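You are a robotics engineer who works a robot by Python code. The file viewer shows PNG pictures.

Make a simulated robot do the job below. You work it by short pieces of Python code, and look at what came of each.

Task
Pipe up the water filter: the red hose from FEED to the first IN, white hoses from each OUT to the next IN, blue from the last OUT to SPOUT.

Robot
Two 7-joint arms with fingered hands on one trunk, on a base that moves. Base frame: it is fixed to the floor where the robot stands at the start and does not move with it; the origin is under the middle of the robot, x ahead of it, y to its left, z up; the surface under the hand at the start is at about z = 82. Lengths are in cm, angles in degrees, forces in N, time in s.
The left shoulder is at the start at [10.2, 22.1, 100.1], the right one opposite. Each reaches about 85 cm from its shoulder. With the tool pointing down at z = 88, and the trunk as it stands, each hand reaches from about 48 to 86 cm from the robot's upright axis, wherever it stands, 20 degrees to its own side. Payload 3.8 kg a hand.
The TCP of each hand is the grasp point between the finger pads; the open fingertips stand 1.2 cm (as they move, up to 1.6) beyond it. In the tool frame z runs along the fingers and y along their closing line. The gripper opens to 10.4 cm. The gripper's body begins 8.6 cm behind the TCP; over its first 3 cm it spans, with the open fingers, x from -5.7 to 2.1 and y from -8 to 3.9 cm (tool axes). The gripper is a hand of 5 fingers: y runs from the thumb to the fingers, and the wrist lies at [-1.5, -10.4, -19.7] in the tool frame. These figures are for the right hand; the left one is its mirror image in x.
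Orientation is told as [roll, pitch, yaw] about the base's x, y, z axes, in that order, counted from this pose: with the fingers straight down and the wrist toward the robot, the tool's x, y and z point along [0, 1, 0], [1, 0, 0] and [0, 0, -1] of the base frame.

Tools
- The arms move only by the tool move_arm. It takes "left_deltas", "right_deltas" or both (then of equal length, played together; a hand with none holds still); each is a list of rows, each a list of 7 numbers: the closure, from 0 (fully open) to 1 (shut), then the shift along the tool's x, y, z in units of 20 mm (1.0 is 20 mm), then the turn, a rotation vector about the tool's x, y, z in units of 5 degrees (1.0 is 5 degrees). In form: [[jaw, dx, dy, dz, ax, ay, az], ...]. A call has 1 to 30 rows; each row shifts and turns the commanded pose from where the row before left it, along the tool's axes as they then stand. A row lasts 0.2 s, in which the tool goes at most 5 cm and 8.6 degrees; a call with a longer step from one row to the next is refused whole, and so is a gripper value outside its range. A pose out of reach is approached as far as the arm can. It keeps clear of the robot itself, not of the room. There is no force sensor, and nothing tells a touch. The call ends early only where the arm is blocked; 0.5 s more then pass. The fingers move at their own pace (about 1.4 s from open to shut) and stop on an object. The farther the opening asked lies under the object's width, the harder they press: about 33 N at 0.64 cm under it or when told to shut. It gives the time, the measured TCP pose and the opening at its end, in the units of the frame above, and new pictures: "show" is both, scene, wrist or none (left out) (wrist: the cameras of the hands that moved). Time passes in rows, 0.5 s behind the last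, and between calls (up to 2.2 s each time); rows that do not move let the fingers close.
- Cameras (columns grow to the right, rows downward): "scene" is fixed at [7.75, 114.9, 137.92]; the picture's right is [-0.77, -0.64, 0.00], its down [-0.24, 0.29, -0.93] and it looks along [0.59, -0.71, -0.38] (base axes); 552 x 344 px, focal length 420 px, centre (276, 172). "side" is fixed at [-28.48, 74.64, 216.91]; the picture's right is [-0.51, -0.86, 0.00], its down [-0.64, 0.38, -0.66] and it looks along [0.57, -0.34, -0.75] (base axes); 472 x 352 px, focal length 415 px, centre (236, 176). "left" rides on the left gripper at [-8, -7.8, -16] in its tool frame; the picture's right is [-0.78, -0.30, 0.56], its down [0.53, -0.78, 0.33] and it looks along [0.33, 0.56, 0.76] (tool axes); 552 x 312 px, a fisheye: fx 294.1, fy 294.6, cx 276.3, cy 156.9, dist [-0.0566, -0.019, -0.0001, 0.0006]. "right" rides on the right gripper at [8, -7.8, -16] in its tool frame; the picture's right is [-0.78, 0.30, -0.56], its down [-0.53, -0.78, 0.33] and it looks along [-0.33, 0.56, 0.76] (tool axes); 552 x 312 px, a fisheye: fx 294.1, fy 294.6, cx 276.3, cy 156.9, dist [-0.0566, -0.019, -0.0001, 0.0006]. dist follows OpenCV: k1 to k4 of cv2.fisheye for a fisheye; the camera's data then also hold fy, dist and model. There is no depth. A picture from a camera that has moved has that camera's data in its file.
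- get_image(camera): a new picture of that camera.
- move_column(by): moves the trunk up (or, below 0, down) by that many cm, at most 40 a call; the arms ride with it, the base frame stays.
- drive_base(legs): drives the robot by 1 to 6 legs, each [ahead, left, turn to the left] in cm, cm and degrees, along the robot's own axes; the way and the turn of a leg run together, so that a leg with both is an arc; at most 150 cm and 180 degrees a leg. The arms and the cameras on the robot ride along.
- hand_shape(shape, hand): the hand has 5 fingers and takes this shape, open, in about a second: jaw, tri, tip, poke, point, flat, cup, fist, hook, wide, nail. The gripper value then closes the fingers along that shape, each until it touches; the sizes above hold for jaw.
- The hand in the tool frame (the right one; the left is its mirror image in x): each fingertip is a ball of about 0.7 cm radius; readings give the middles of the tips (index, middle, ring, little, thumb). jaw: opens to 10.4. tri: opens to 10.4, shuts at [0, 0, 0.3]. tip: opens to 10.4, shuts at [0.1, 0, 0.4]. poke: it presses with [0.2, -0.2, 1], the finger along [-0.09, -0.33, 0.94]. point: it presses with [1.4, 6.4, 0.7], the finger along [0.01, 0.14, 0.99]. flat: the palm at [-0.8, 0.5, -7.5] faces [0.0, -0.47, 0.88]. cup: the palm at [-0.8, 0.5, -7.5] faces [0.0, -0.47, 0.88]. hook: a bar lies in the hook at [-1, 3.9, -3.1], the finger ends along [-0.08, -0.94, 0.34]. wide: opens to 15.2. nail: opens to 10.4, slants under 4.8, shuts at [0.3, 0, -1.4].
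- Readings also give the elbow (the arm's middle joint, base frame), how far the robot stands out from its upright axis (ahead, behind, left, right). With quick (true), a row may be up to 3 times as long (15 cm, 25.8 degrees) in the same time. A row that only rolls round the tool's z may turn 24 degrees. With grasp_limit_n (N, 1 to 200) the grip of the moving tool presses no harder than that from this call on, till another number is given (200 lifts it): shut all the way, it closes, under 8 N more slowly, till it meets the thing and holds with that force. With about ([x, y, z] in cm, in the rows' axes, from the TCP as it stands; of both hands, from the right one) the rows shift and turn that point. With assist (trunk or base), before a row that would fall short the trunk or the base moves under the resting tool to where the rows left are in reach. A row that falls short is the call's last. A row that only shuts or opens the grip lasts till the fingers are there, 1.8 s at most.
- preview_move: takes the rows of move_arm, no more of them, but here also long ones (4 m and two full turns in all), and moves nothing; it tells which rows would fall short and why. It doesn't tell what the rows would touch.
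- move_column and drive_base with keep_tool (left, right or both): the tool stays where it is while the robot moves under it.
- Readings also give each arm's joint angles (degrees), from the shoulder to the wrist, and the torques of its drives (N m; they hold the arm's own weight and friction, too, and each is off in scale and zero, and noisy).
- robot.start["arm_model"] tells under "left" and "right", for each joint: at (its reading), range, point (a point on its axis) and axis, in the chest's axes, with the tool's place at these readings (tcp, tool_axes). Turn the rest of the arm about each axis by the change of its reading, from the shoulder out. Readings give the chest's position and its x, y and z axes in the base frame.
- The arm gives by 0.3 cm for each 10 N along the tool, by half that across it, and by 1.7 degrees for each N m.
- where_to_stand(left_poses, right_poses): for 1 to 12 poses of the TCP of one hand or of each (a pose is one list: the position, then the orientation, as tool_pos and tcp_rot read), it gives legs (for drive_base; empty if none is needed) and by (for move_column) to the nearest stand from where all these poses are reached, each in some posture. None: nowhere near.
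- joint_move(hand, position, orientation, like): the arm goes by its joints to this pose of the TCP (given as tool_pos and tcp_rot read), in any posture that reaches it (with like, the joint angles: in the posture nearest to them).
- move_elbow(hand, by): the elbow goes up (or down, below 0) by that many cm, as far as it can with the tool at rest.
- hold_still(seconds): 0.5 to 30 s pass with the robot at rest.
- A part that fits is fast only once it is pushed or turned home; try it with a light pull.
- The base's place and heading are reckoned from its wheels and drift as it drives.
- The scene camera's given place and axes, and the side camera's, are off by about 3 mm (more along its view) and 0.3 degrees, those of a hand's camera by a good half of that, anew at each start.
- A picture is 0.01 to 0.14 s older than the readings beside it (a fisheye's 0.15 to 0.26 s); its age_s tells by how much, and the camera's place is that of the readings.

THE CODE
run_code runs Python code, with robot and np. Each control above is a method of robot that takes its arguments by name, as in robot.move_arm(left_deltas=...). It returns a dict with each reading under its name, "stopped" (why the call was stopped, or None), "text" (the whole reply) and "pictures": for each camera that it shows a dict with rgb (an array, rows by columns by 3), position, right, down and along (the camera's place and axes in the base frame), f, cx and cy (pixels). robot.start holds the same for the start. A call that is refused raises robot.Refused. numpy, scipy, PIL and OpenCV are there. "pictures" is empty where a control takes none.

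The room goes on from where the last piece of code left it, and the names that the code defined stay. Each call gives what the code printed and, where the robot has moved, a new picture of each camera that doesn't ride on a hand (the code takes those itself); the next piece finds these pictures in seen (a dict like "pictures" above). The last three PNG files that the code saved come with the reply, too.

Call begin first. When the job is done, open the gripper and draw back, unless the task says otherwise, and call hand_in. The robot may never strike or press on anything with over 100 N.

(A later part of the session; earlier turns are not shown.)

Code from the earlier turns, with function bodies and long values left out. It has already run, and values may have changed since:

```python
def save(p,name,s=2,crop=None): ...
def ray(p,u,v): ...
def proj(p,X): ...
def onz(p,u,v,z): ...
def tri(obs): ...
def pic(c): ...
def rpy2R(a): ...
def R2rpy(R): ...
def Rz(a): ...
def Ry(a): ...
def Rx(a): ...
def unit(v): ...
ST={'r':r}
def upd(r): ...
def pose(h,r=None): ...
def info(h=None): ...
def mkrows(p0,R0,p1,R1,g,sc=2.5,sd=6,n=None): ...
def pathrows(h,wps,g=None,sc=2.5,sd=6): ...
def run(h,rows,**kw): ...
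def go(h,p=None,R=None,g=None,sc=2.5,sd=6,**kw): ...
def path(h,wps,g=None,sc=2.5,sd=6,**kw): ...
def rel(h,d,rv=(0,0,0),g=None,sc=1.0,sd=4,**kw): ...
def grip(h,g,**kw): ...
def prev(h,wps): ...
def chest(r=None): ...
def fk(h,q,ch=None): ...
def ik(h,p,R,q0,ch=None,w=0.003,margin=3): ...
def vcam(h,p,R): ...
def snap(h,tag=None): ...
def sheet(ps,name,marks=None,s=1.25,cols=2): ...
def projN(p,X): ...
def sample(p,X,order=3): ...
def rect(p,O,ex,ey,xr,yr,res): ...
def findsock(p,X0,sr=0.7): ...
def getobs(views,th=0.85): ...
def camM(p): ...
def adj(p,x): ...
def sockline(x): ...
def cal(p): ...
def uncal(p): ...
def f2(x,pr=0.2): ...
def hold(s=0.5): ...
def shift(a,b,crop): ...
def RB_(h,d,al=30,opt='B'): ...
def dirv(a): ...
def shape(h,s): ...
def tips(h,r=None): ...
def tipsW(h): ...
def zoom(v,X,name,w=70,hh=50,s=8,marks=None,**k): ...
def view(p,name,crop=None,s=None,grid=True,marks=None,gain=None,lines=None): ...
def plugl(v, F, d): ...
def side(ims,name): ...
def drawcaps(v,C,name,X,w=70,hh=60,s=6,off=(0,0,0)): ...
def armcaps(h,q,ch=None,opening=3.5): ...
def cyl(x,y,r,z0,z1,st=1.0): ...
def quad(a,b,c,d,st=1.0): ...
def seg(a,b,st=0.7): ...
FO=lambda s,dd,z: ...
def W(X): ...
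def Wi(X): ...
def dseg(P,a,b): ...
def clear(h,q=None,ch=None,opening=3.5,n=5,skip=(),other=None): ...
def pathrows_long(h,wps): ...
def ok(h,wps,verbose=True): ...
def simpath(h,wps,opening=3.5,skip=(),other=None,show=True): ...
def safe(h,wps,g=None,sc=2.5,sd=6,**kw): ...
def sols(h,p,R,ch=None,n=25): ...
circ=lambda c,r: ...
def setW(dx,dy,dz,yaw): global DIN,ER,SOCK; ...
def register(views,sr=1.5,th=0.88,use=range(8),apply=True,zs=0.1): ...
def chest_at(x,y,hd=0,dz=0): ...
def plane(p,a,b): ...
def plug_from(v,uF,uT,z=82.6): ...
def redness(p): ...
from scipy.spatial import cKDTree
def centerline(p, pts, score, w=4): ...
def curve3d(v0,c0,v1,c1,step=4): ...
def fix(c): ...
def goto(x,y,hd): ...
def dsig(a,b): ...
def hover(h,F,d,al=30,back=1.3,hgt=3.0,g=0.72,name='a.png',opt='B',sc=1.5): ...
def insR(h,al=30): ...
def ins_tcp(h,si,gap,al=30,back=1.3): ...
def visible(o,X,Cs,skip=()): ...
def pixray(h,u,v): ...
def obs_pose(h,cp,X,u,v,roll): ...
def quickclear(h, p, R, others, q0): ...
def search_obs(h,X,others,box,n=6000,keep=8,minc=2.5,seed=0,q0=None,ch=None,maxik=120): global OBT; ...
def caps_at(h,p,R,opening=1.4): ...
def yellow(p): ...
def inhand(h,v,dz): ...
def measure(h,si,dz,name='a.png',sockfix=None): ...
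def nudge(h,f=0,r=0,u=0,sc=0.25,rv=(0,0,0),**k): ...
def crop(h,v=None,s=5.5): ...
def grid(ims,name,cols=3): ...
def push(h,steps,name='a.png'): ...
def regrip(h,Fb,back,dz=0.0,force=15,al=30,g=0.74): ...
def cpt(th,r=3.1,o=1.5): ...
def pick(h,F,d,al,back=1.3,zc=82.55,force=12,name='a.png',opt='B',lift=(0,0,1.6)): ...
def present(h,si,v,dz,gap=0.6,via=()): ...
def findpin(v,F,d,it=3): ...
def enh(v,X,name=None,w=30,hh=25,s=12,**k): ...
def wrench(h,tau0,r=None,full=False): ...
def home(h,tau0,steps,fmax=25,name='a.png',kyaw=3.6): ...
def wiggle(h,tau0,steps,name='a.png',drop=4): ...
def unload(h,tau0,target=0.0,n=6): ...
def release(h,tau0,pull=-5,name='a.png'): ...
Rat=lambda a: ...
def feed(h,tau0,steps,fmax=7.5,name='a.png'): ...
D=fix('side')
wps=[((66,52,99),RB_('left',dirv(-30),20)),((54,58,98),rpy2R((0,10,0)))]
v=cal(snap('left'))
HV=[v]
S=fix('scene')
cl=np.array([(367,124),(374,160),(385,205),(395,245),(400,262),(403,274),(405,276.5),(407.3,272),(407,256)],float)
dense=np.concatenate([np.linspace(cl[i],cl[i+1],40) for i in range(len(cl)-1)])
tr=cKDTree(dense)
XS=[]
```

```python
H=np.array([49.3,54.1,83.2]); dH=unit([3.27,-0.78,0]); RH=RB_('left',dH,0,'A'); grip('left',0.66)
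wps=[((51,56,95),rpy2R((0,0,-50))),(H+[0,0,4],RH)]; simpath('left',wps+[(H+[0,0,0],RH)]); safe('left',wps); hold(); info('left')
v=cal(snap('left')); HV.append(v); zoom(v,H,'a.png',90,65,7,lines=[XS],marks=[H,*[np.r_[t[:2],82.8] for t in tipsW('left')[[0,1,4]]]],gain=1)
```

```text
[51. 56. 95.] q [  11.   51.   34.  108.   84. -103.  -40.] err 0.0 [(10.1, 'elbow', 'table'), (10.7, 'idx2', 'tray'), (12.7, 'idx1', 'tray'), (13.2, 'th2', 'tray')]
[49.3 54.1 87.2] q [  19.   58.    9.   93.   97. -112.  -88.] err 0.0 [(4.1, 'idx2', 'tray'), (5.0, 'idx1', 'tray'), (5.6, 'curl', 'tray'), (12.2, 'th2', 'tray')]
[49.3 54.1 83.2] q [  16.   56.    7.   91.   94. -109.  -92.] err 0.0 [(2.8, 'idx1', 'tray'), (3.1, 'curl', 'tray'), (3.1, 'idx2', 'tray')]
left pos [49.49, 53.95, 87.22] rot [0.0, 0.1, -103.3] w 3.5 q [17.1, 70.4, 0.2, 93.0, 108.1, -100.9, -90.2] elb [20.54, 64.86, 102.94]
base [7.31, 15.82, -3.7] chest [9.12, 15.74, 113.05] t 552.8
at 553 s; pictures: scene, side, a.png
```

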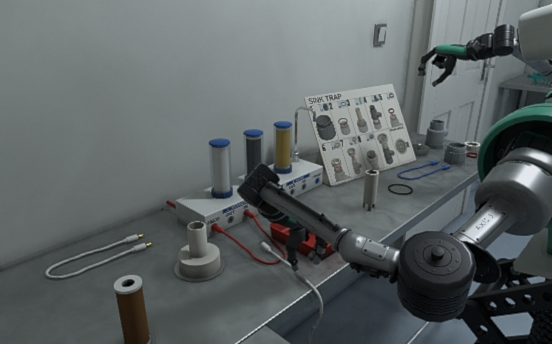

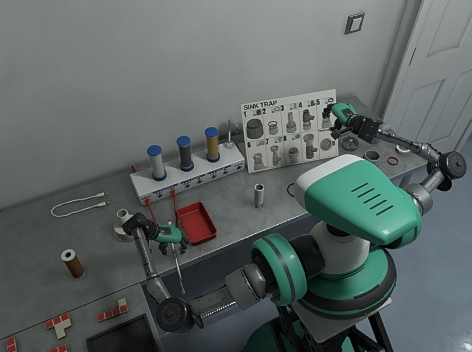

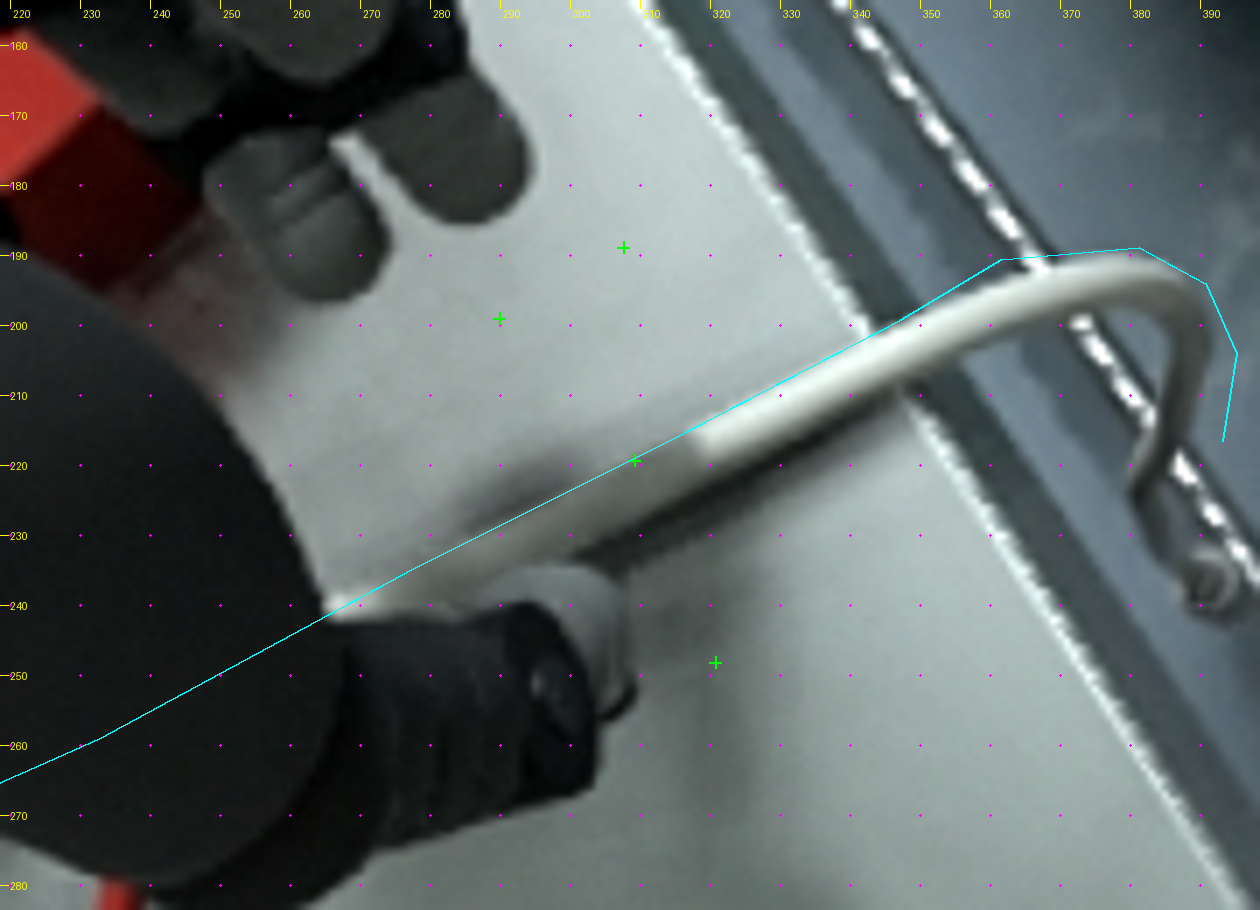

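```python
lum=lambda p:p['rgb'].astype(np.float32).mean(-1)
c0=centerline(HV[0],[(372,150),(378,178),(385,205),(390,225),(395,245),(400,262),(403,273)],lum(HV[0]),w=3); tr=cKDTree(np.concatenate([np.linspace(c0[i],c0[i+1],10) for i in range(len(c0)-1)]))
for u in [(268,243),(290,231.5),(320,216.2),(333,210),(345,204.2),(358,198.5),(370,194.6),(380,193.3)]:
    o,dd=ray(HV[1],*u); ts=np.linspace(18,32,1400); P=o+ts[:,None]*dd; e=tr.query(projN(HV[0],P))[0]; i=np.argmin(e); print(u,P[i],round(e[i],1))
print('edge',onz(HV[1],330,183,82),onz(HV[1],370,245,82))
```

```text
(268, 243) [53.54 53.07 82.88] 0.0
(290, 231.5) [51.34 53.57 82.78] 0.0
(320, 216.2) [48.63 54.22 82.53] 0.0
(333, 210) [47.56 54.47 82.28] 0.0
(345, 204.2) [46.57 54.71 82.06] 0.0
(358, 198.5) [45.55 54.95 81.62] 0.0
(370, 194.6) [44.69 55.12 80.85] 0.6
(380, 193.3) [44.06 55.17 79.5 ] 4.2
edge [46.44 52.4  82.  ] [47.02 58.56 82.  ]
at 553 s; pictures: none, as the robot has not moved
```

```python
H=np.array([51.0,53.65,82.95]); grip('left',0.72)
go('left',H+[0,0,1.0],RH,sc=1); hold(); rel('left',H-pose('left')[0],sc=0.3); hold(); print(pose('left')[0],tipsW('left')[[0,1,4]]); v1=cal(snap('left'))
grip('left',0.85,grasp_limit_n=7); grip('left',1.0); hold(); print(ST['r']['left_width'],tips('left')[[0,1,4]]); v2=cal(snap('left'))
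rel('left',[0.4,0,1.5],sc=0.4); hold(); print(ST['r']['left_width'],tips('left')[[0,1,4]]); v3=cal(snap('left'))
side([zoom(k,(295,210),None,46,40,5,gain=1) for k in (v1,v2,v3)],'a.png'); zoom(fix('scene'),H,'b.png',40,35,10,gain=1)
```

```text
[51.06 53.41 83.18] [[49.8  51.45 82.73]
 [51.44 51.09 82.77]
 [51.48 55.65 82.89]]
0.0 [[-0.89  0.36  0.44]
 [ 0.91  0.55  0.51]
 [-0.01 -1.25  0.46]]
0.0 [[-0.98  0.5   0.44]
 [ 0.91  0.55  0.51]
 [-0.05 -1.15  0.43]]
at 563 s; pictures: scene, side, a.png, b.png
```

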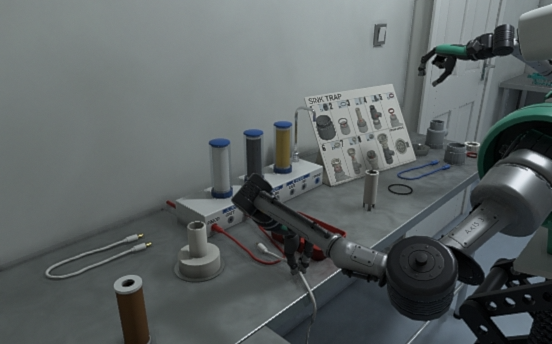

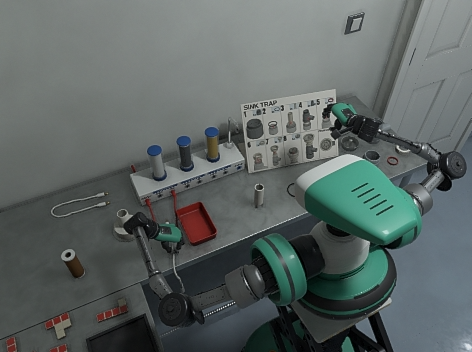

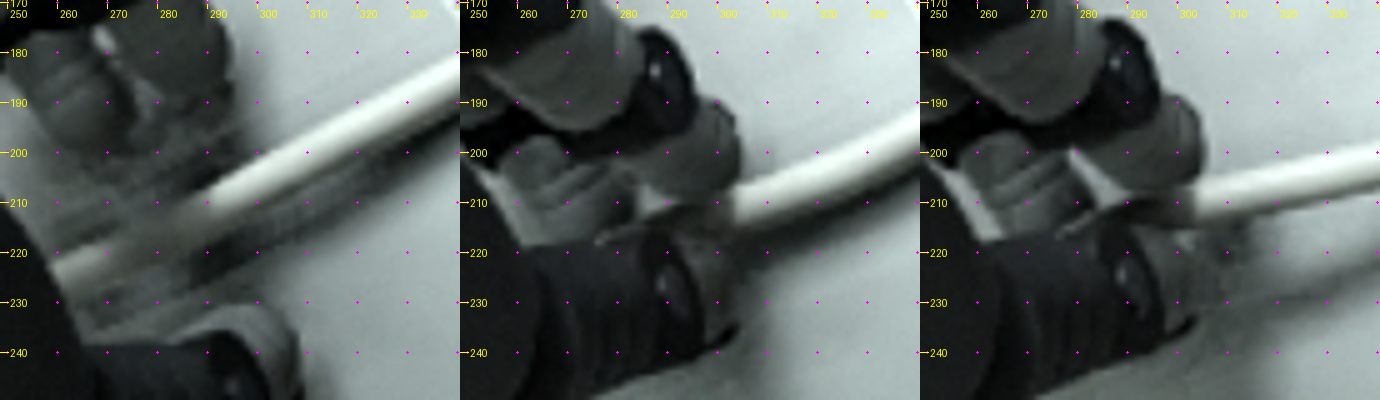

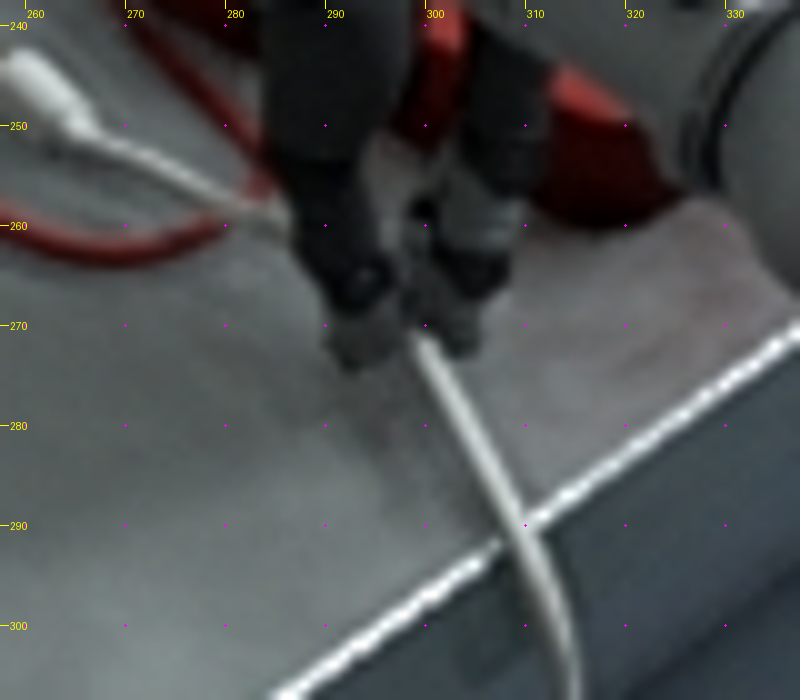

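```python
wps=[((54,53.5,89),rpy2R((0,0,-95))),((58,53.5,98),rpy2R((0,-5,-75))),((61,53,108),rpy2R((0,-15,-50)))]
simpath('left',wps+[((62,50,121),rpy2R((0,-25,-20)))],opening=0); safe('left',wps,sc=1.2,sd=4); hold(); print(tips('left')[[0,1,4]]); v1=cal(snap('left'))
side([zoom(v1,(295,210),None,46,40,6,gain=1),view(fix('scene'),None,(220,100,360,344),3,gain=1)],'a.png')
```

```text
[54.  53.5 89. ] q [  34.   64.   -9.   86.  102. -103.  -82.] err 0.0 [(5.7, 'idx2', 'tray'), (6.7, 'idx1', 'tray'), (7.0, 'curl', 'tray')]
[58.  53.5 98. ] q [  46.   64.   -7.   83.  103. -100.  -62.] err 0.0 [(7.7, 'idx2', 'tray'), (8.7, 'th2', 'tray'), (9.5, 'idx1', 'tray'), (14.5, 'th2', 'fit')]
[ 61.  53. 108.] q [ 48.  67.  -0.  88. 102. -88. -36.] err 0.0 [(15.3, 'th2', 'fit'), (15.8, 'elbow', 'table'), (15.9, 'idx2', 'tray'), (17.4, 'idx2', 'fit')]
[ 62.  50. 121.] q [ 64.  70.  -5. 103.  82. -80.   5.] err 0.0 [(17.1, 'elbow', 'table'), (19.6, 'upper', 'table'), (21.0, 'idx2', 'hous')]
[[-0.98  0.5   0.44]
 [ 0.91  0.55  0.51]
 [-0.05 -1.15  0.43]]
at 572 s; pictures: scene, side, a.png
```

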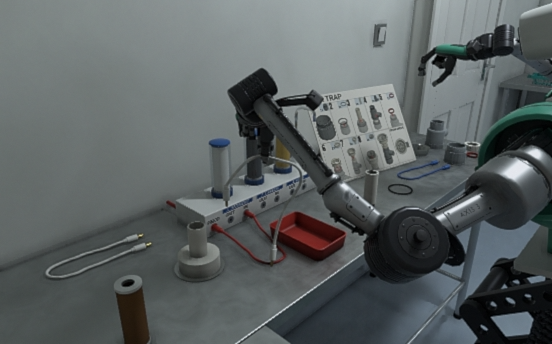

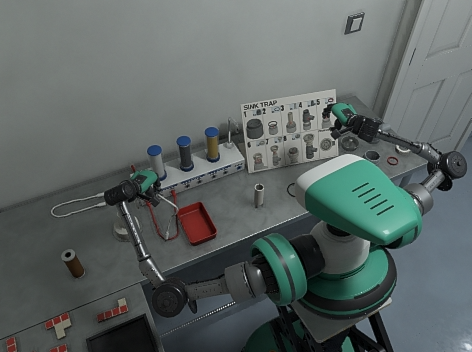

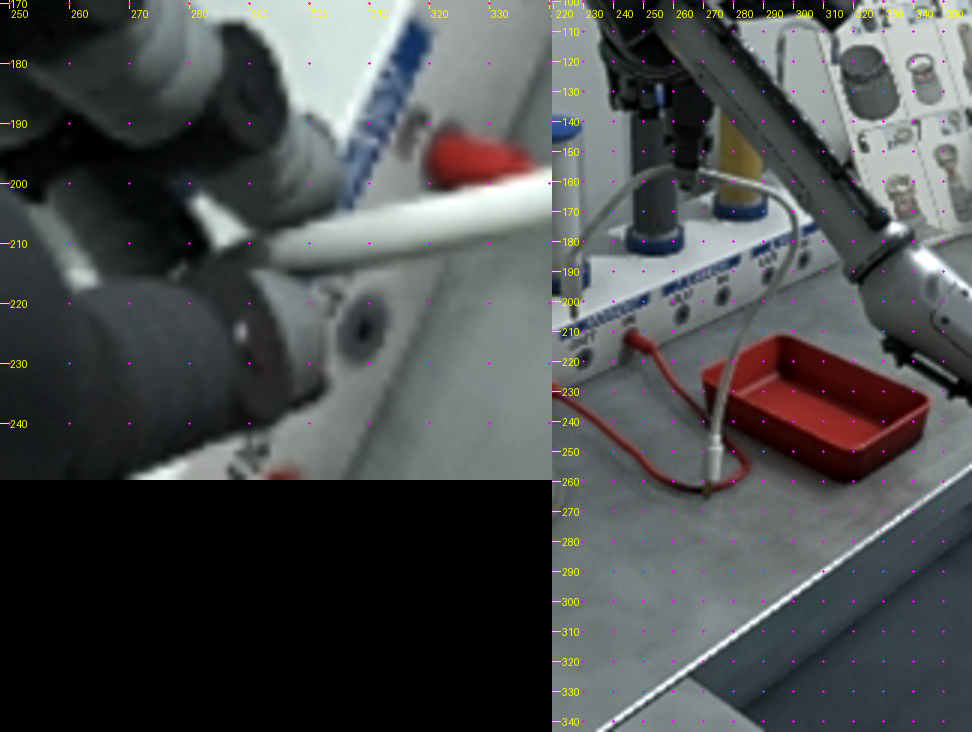

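```python
wps=[((61,52,114),rpy2R((0,-18,-40))),((64,42,115),rpy2R((0,-18,-10)))]
simpath('left',wps,opening=0); safe('left',wps,sc=1.0,sd=3); hold(2); info('left')
S=fix('scene');D=fix('side'); side([view(S,None,(210,90,360,270),4.5,gain=1),view(D,None,(130,140,230,250),7,gain=1)],'a.png'); v=cal(snap('left')); view(v,'b.png',None,2.5)
```

```text
[ 61.  52. 114.] q [ 54.  70.  -1.  93.  98. -84. -22.] err 0.0 [(17.2, 'elbow', 'table'), (19.8, 'upper', 'table'), (21.2, 'idx2', 'hous')]
[ 64.  42. 115.] q [ 69.  60. -20. 113.  61. -88.  25.] err 0.0 [(18.3, 'elbow', 'table'), (19.2, 'idx2', 'hous'), (20.0, 'th2', 'hous'), (20.9, 'upper', 'table')]
left pos [63.99, 42.13, 115.18] rot [0.3, -17.7, -10.0] w 0.0 q [70.9, 61.0, -21.8, 112.2, 62.4, -86.9, 26.0] elb [30.91, 61.45, 107.78]
base [7.31, 15.82, -3.7] chest [9.13, 15.78, 113.13] t 578.4
at 580 s; pictures: scene, side, a.png, b.png
```

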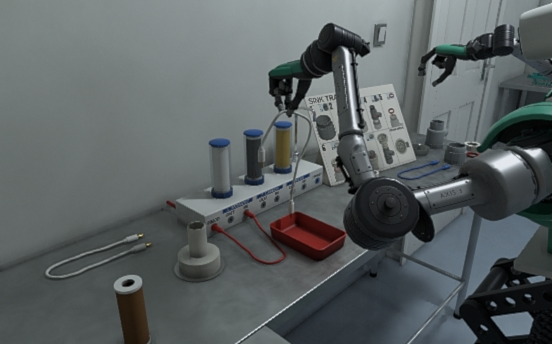

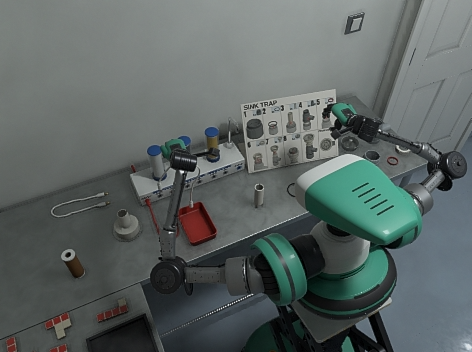

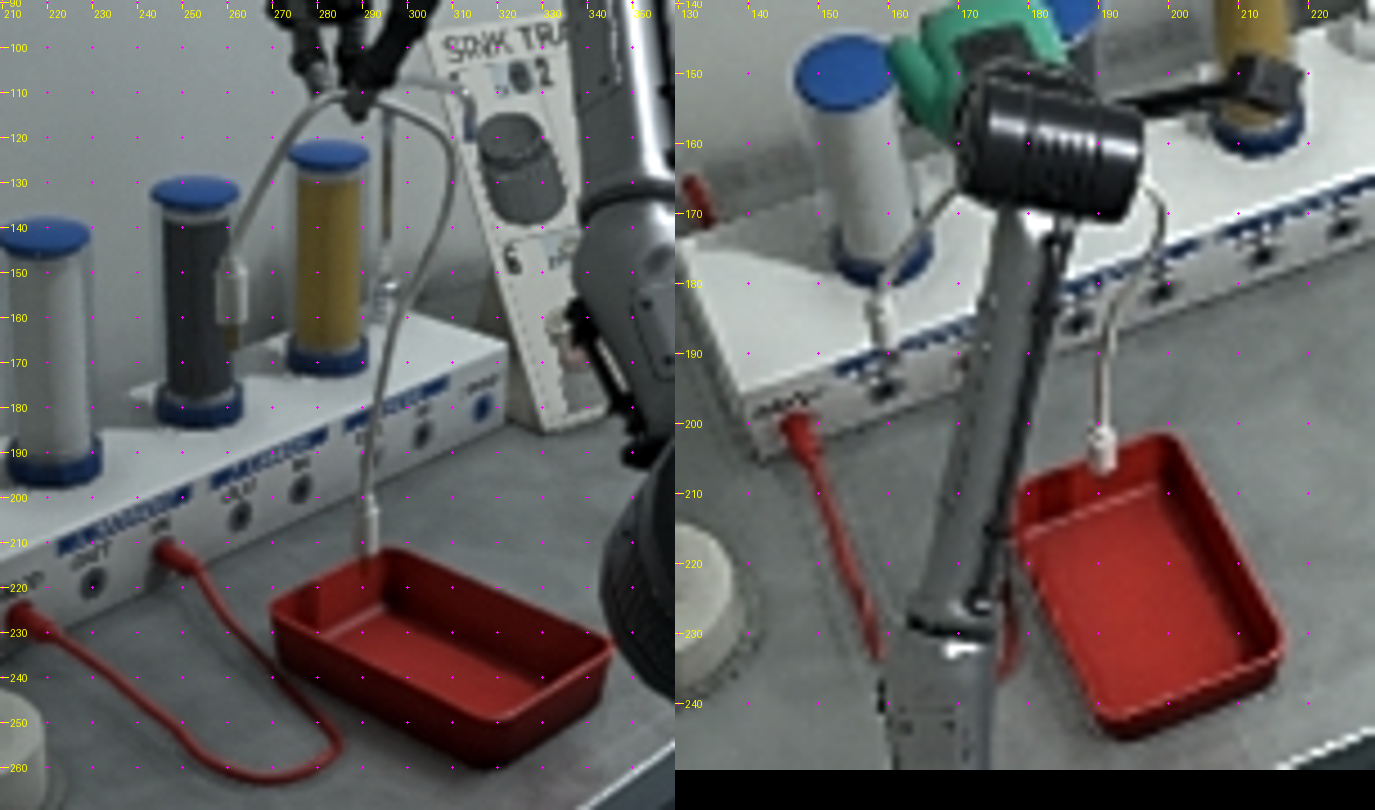

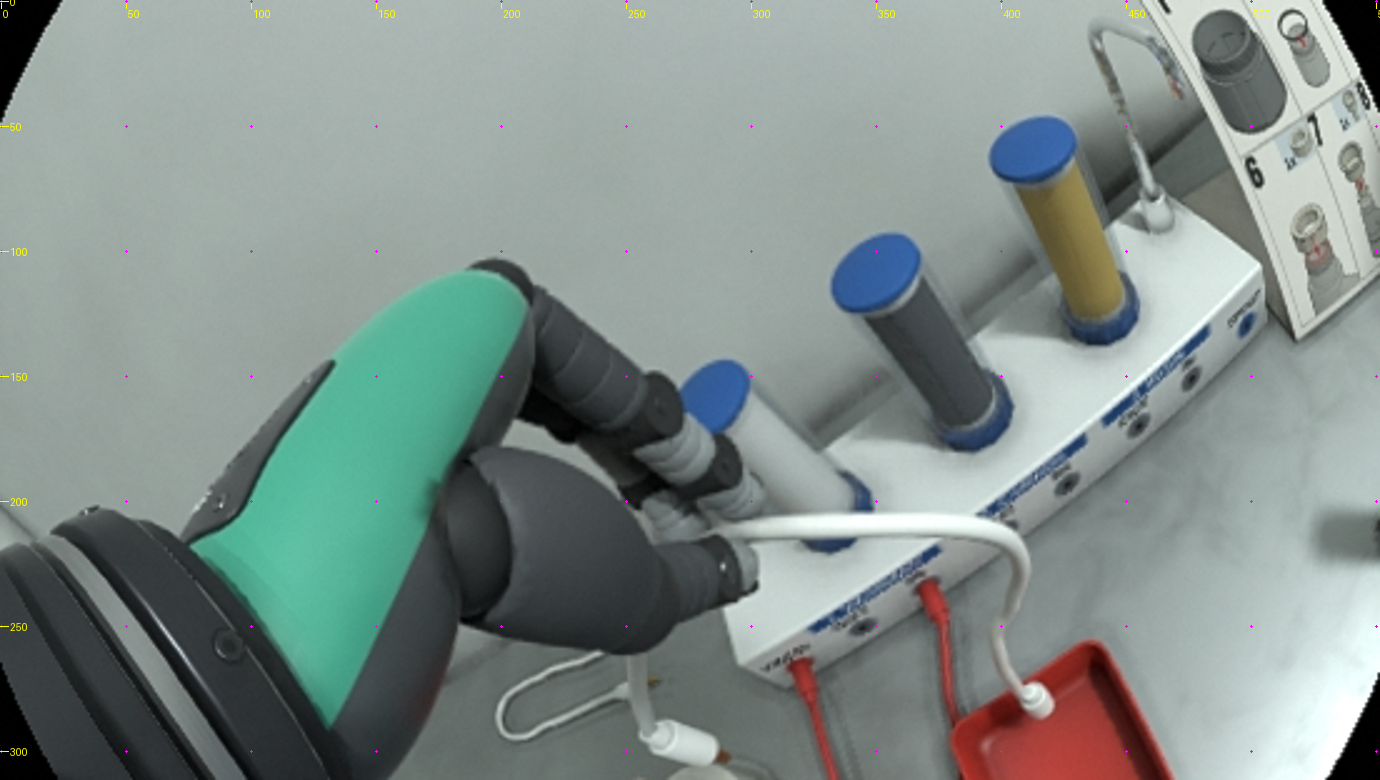

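```python
print(tri([(S,261.3,161.5),(D,159.3,188.5),(v,286,302)]),tri([(S,291.7,213),(D,190.7,206.5),(v,415.5,282)]))
```

```text
(array([ 64.21,  50.39, 104.5 ]), [0.72, 0.79, 3.68]) (array([63.72, 39.89, 87.8 ]), [0.44, 0.48, 0.68])
at 580 s; pictures: none, as the robot has not moved
```

```python
R0_=pose('left')[1]
wps=[((64,42,117.5),R0_),((73,30,115),R0_)]; simpath('left',wps,opening=0); safe('left',wps,sc=1.0); hold(2.5)
wps=[((73,30,111.2),R0_),((70.5,30.2,108.6),R0_),((66,30.8,105.5),rpy2R((0,-15,-20)))]; safe('left',wps,sc=0.6,sd=2); hold(1)
S=fix('scene');D=fix('side'); side([view(S,None,(210,90,360,270),4.5,gain=1),view(D,None,(150,140,250,250),7,gain=1)],'a.png'); v=cal(snap('left')); view(v,'b.png',None,2.5)
```

```text
[ 64.   42.  117.5] q [ 76.  58. -23. 109.  62. -91.  25.] err 0.0 [(20.7, 'idx2', 'hous'), (21.4, 'th2', 'hous'), (22.8, 'idx1', 'hous')]
[ 73.  30. 115.] q [ 86.  36. -39.  94.  45. -87.  29.] err 0.0 [(12.3, 'idx2', 'hous'), (12.6, 'th2', 'hous'), (15.4, 'idx1', 'hous')]
at 594 s; pictures: scene, side, a.png, b.png
```

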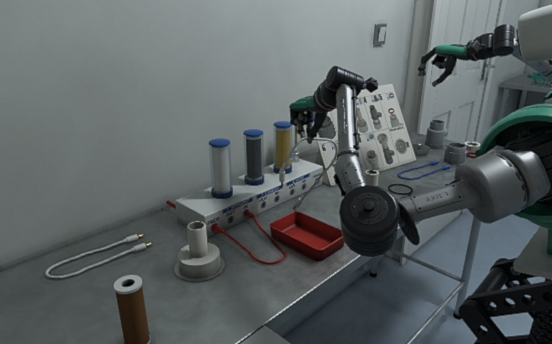

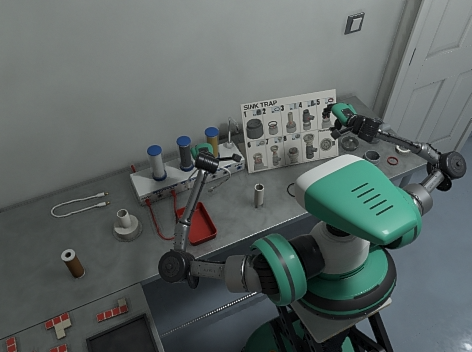

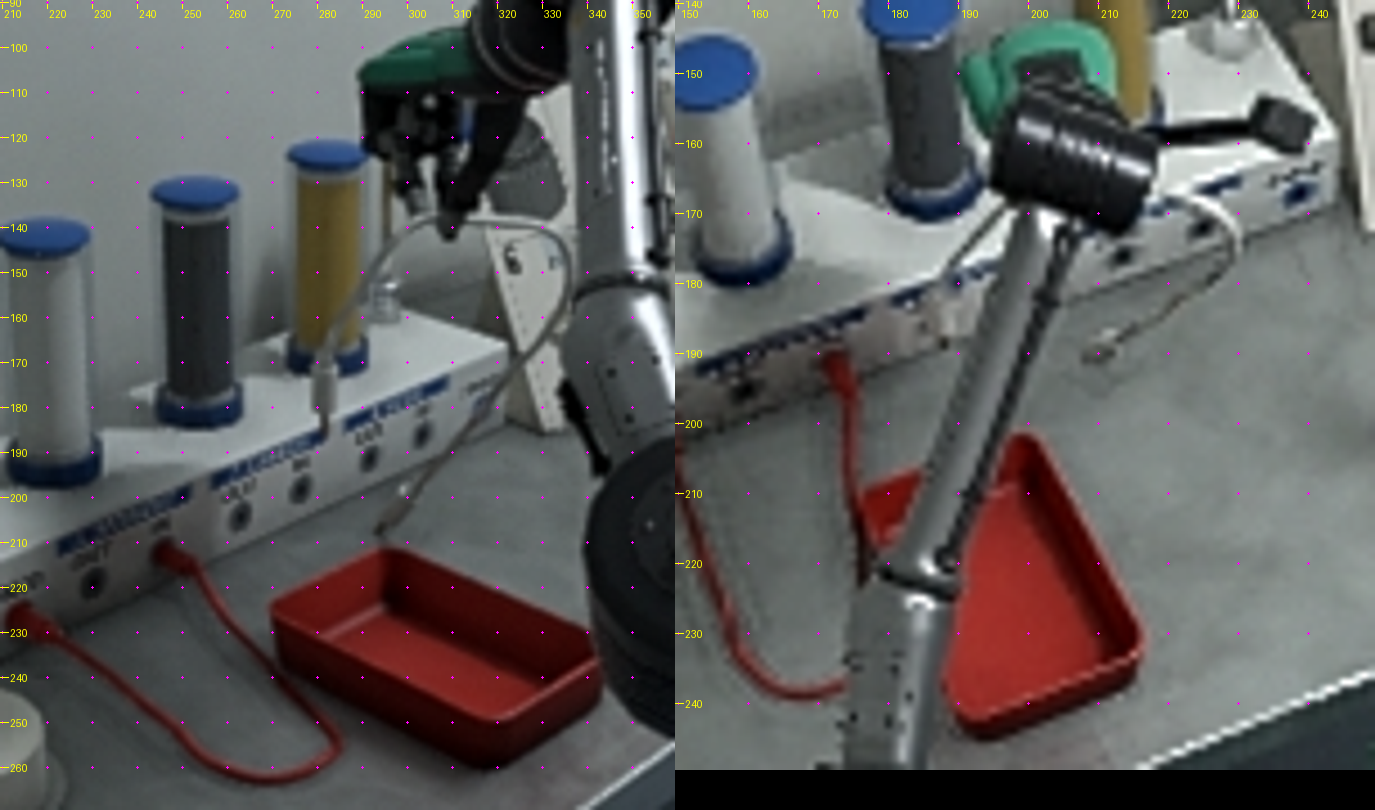

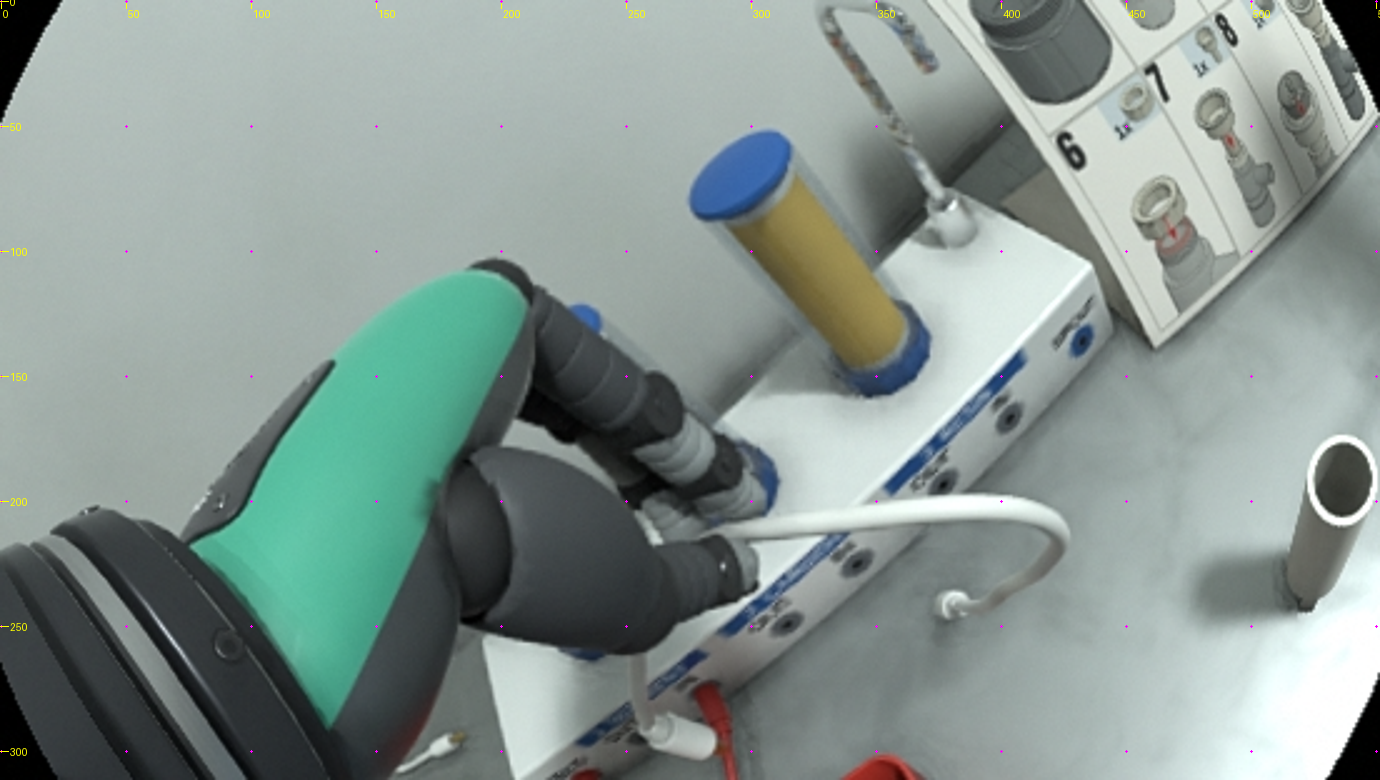

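```python
import inspect
sc_=fix('scene'); sd_=fix('side'); vl=cal(snap('left')); vr=cal(snap('right'))
view(sc_,'a.png',s=2,grid=False); view(sd_,'b.png',s=2,grid=False); view(vr,'c.png',s=2,grid=False)
info()
```

```text
left pos [66.1, 30.72, 105.47] rot [-0.2, -15.1, -19.8] w 0.0 q [67.5, 50.8, -34.5, 113.8, 54.7, -78.7, 28.8] elb [33.96, 57.88, 103.91]
right pos [52.91, -13.06, 115.97] rot [-0.2, -29.9, -9.5] w 3.45 q [88.5, 80.1, -42.8, 138.5, 57.2, -82.6, 59.1] elb [16.84, -35.57, 113.14]
base [7.31, 15.82, -3.7] chest [9.21, 15.79, 112.9] t 593.8
at 594 s; pictures: a.png, b.png, c.png
```

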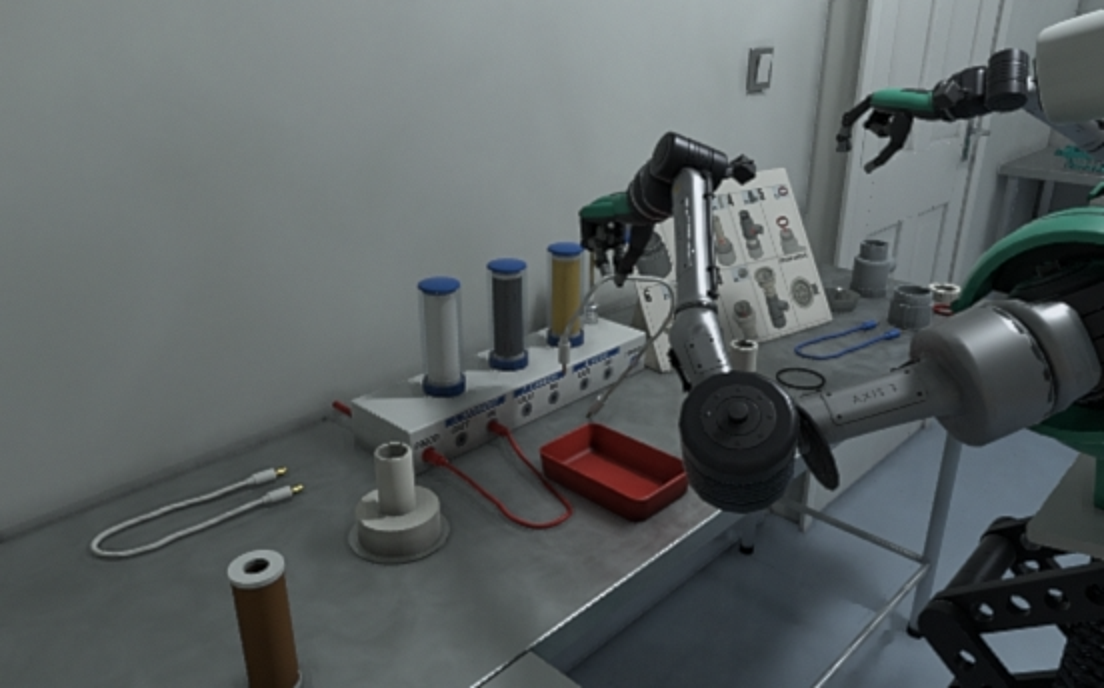

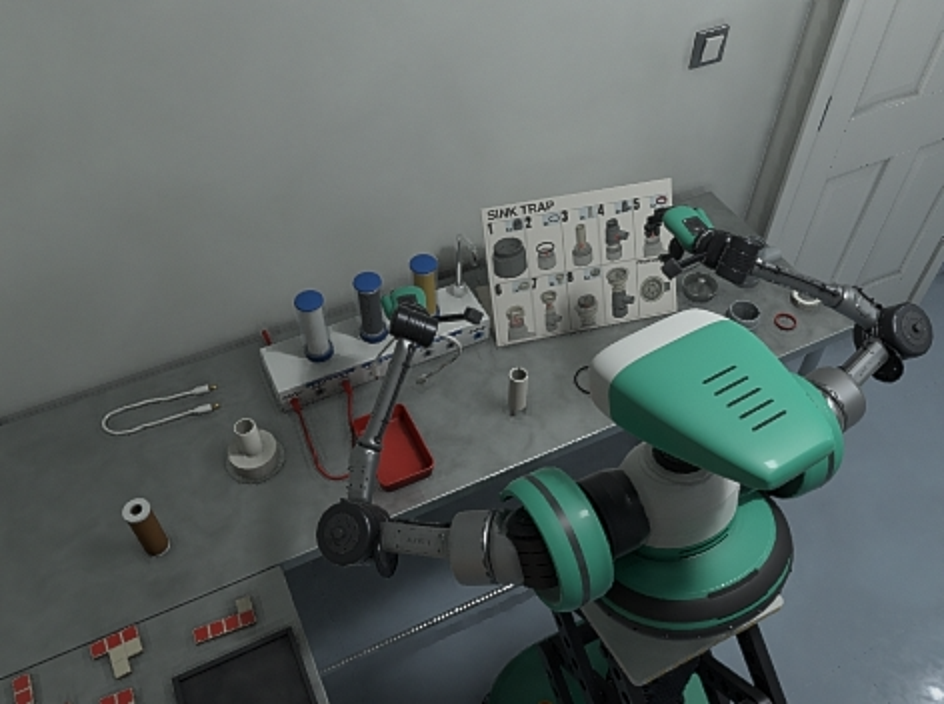

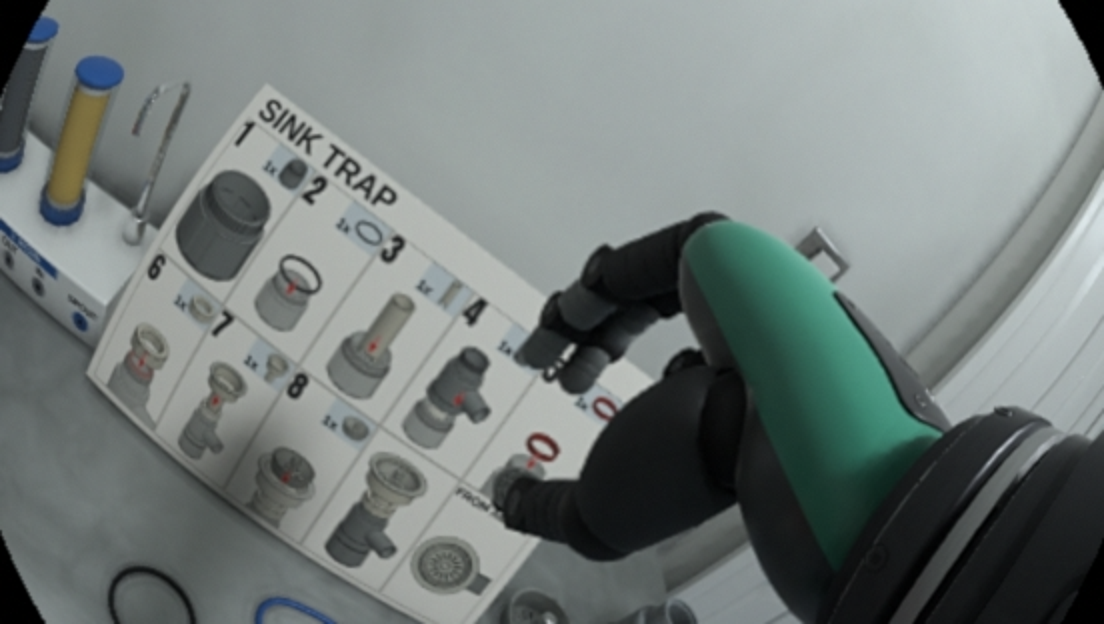

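```python
view(sc_,'a.png',(250,110,370,240),7,gain=1); view(sd_,'b.png',(170,130,270,220),9,gain=1); view(vl,'c.png',s=2.4,grid=True)
```

```text
at 594 s; pictures: a.png, b.png, c.png
```

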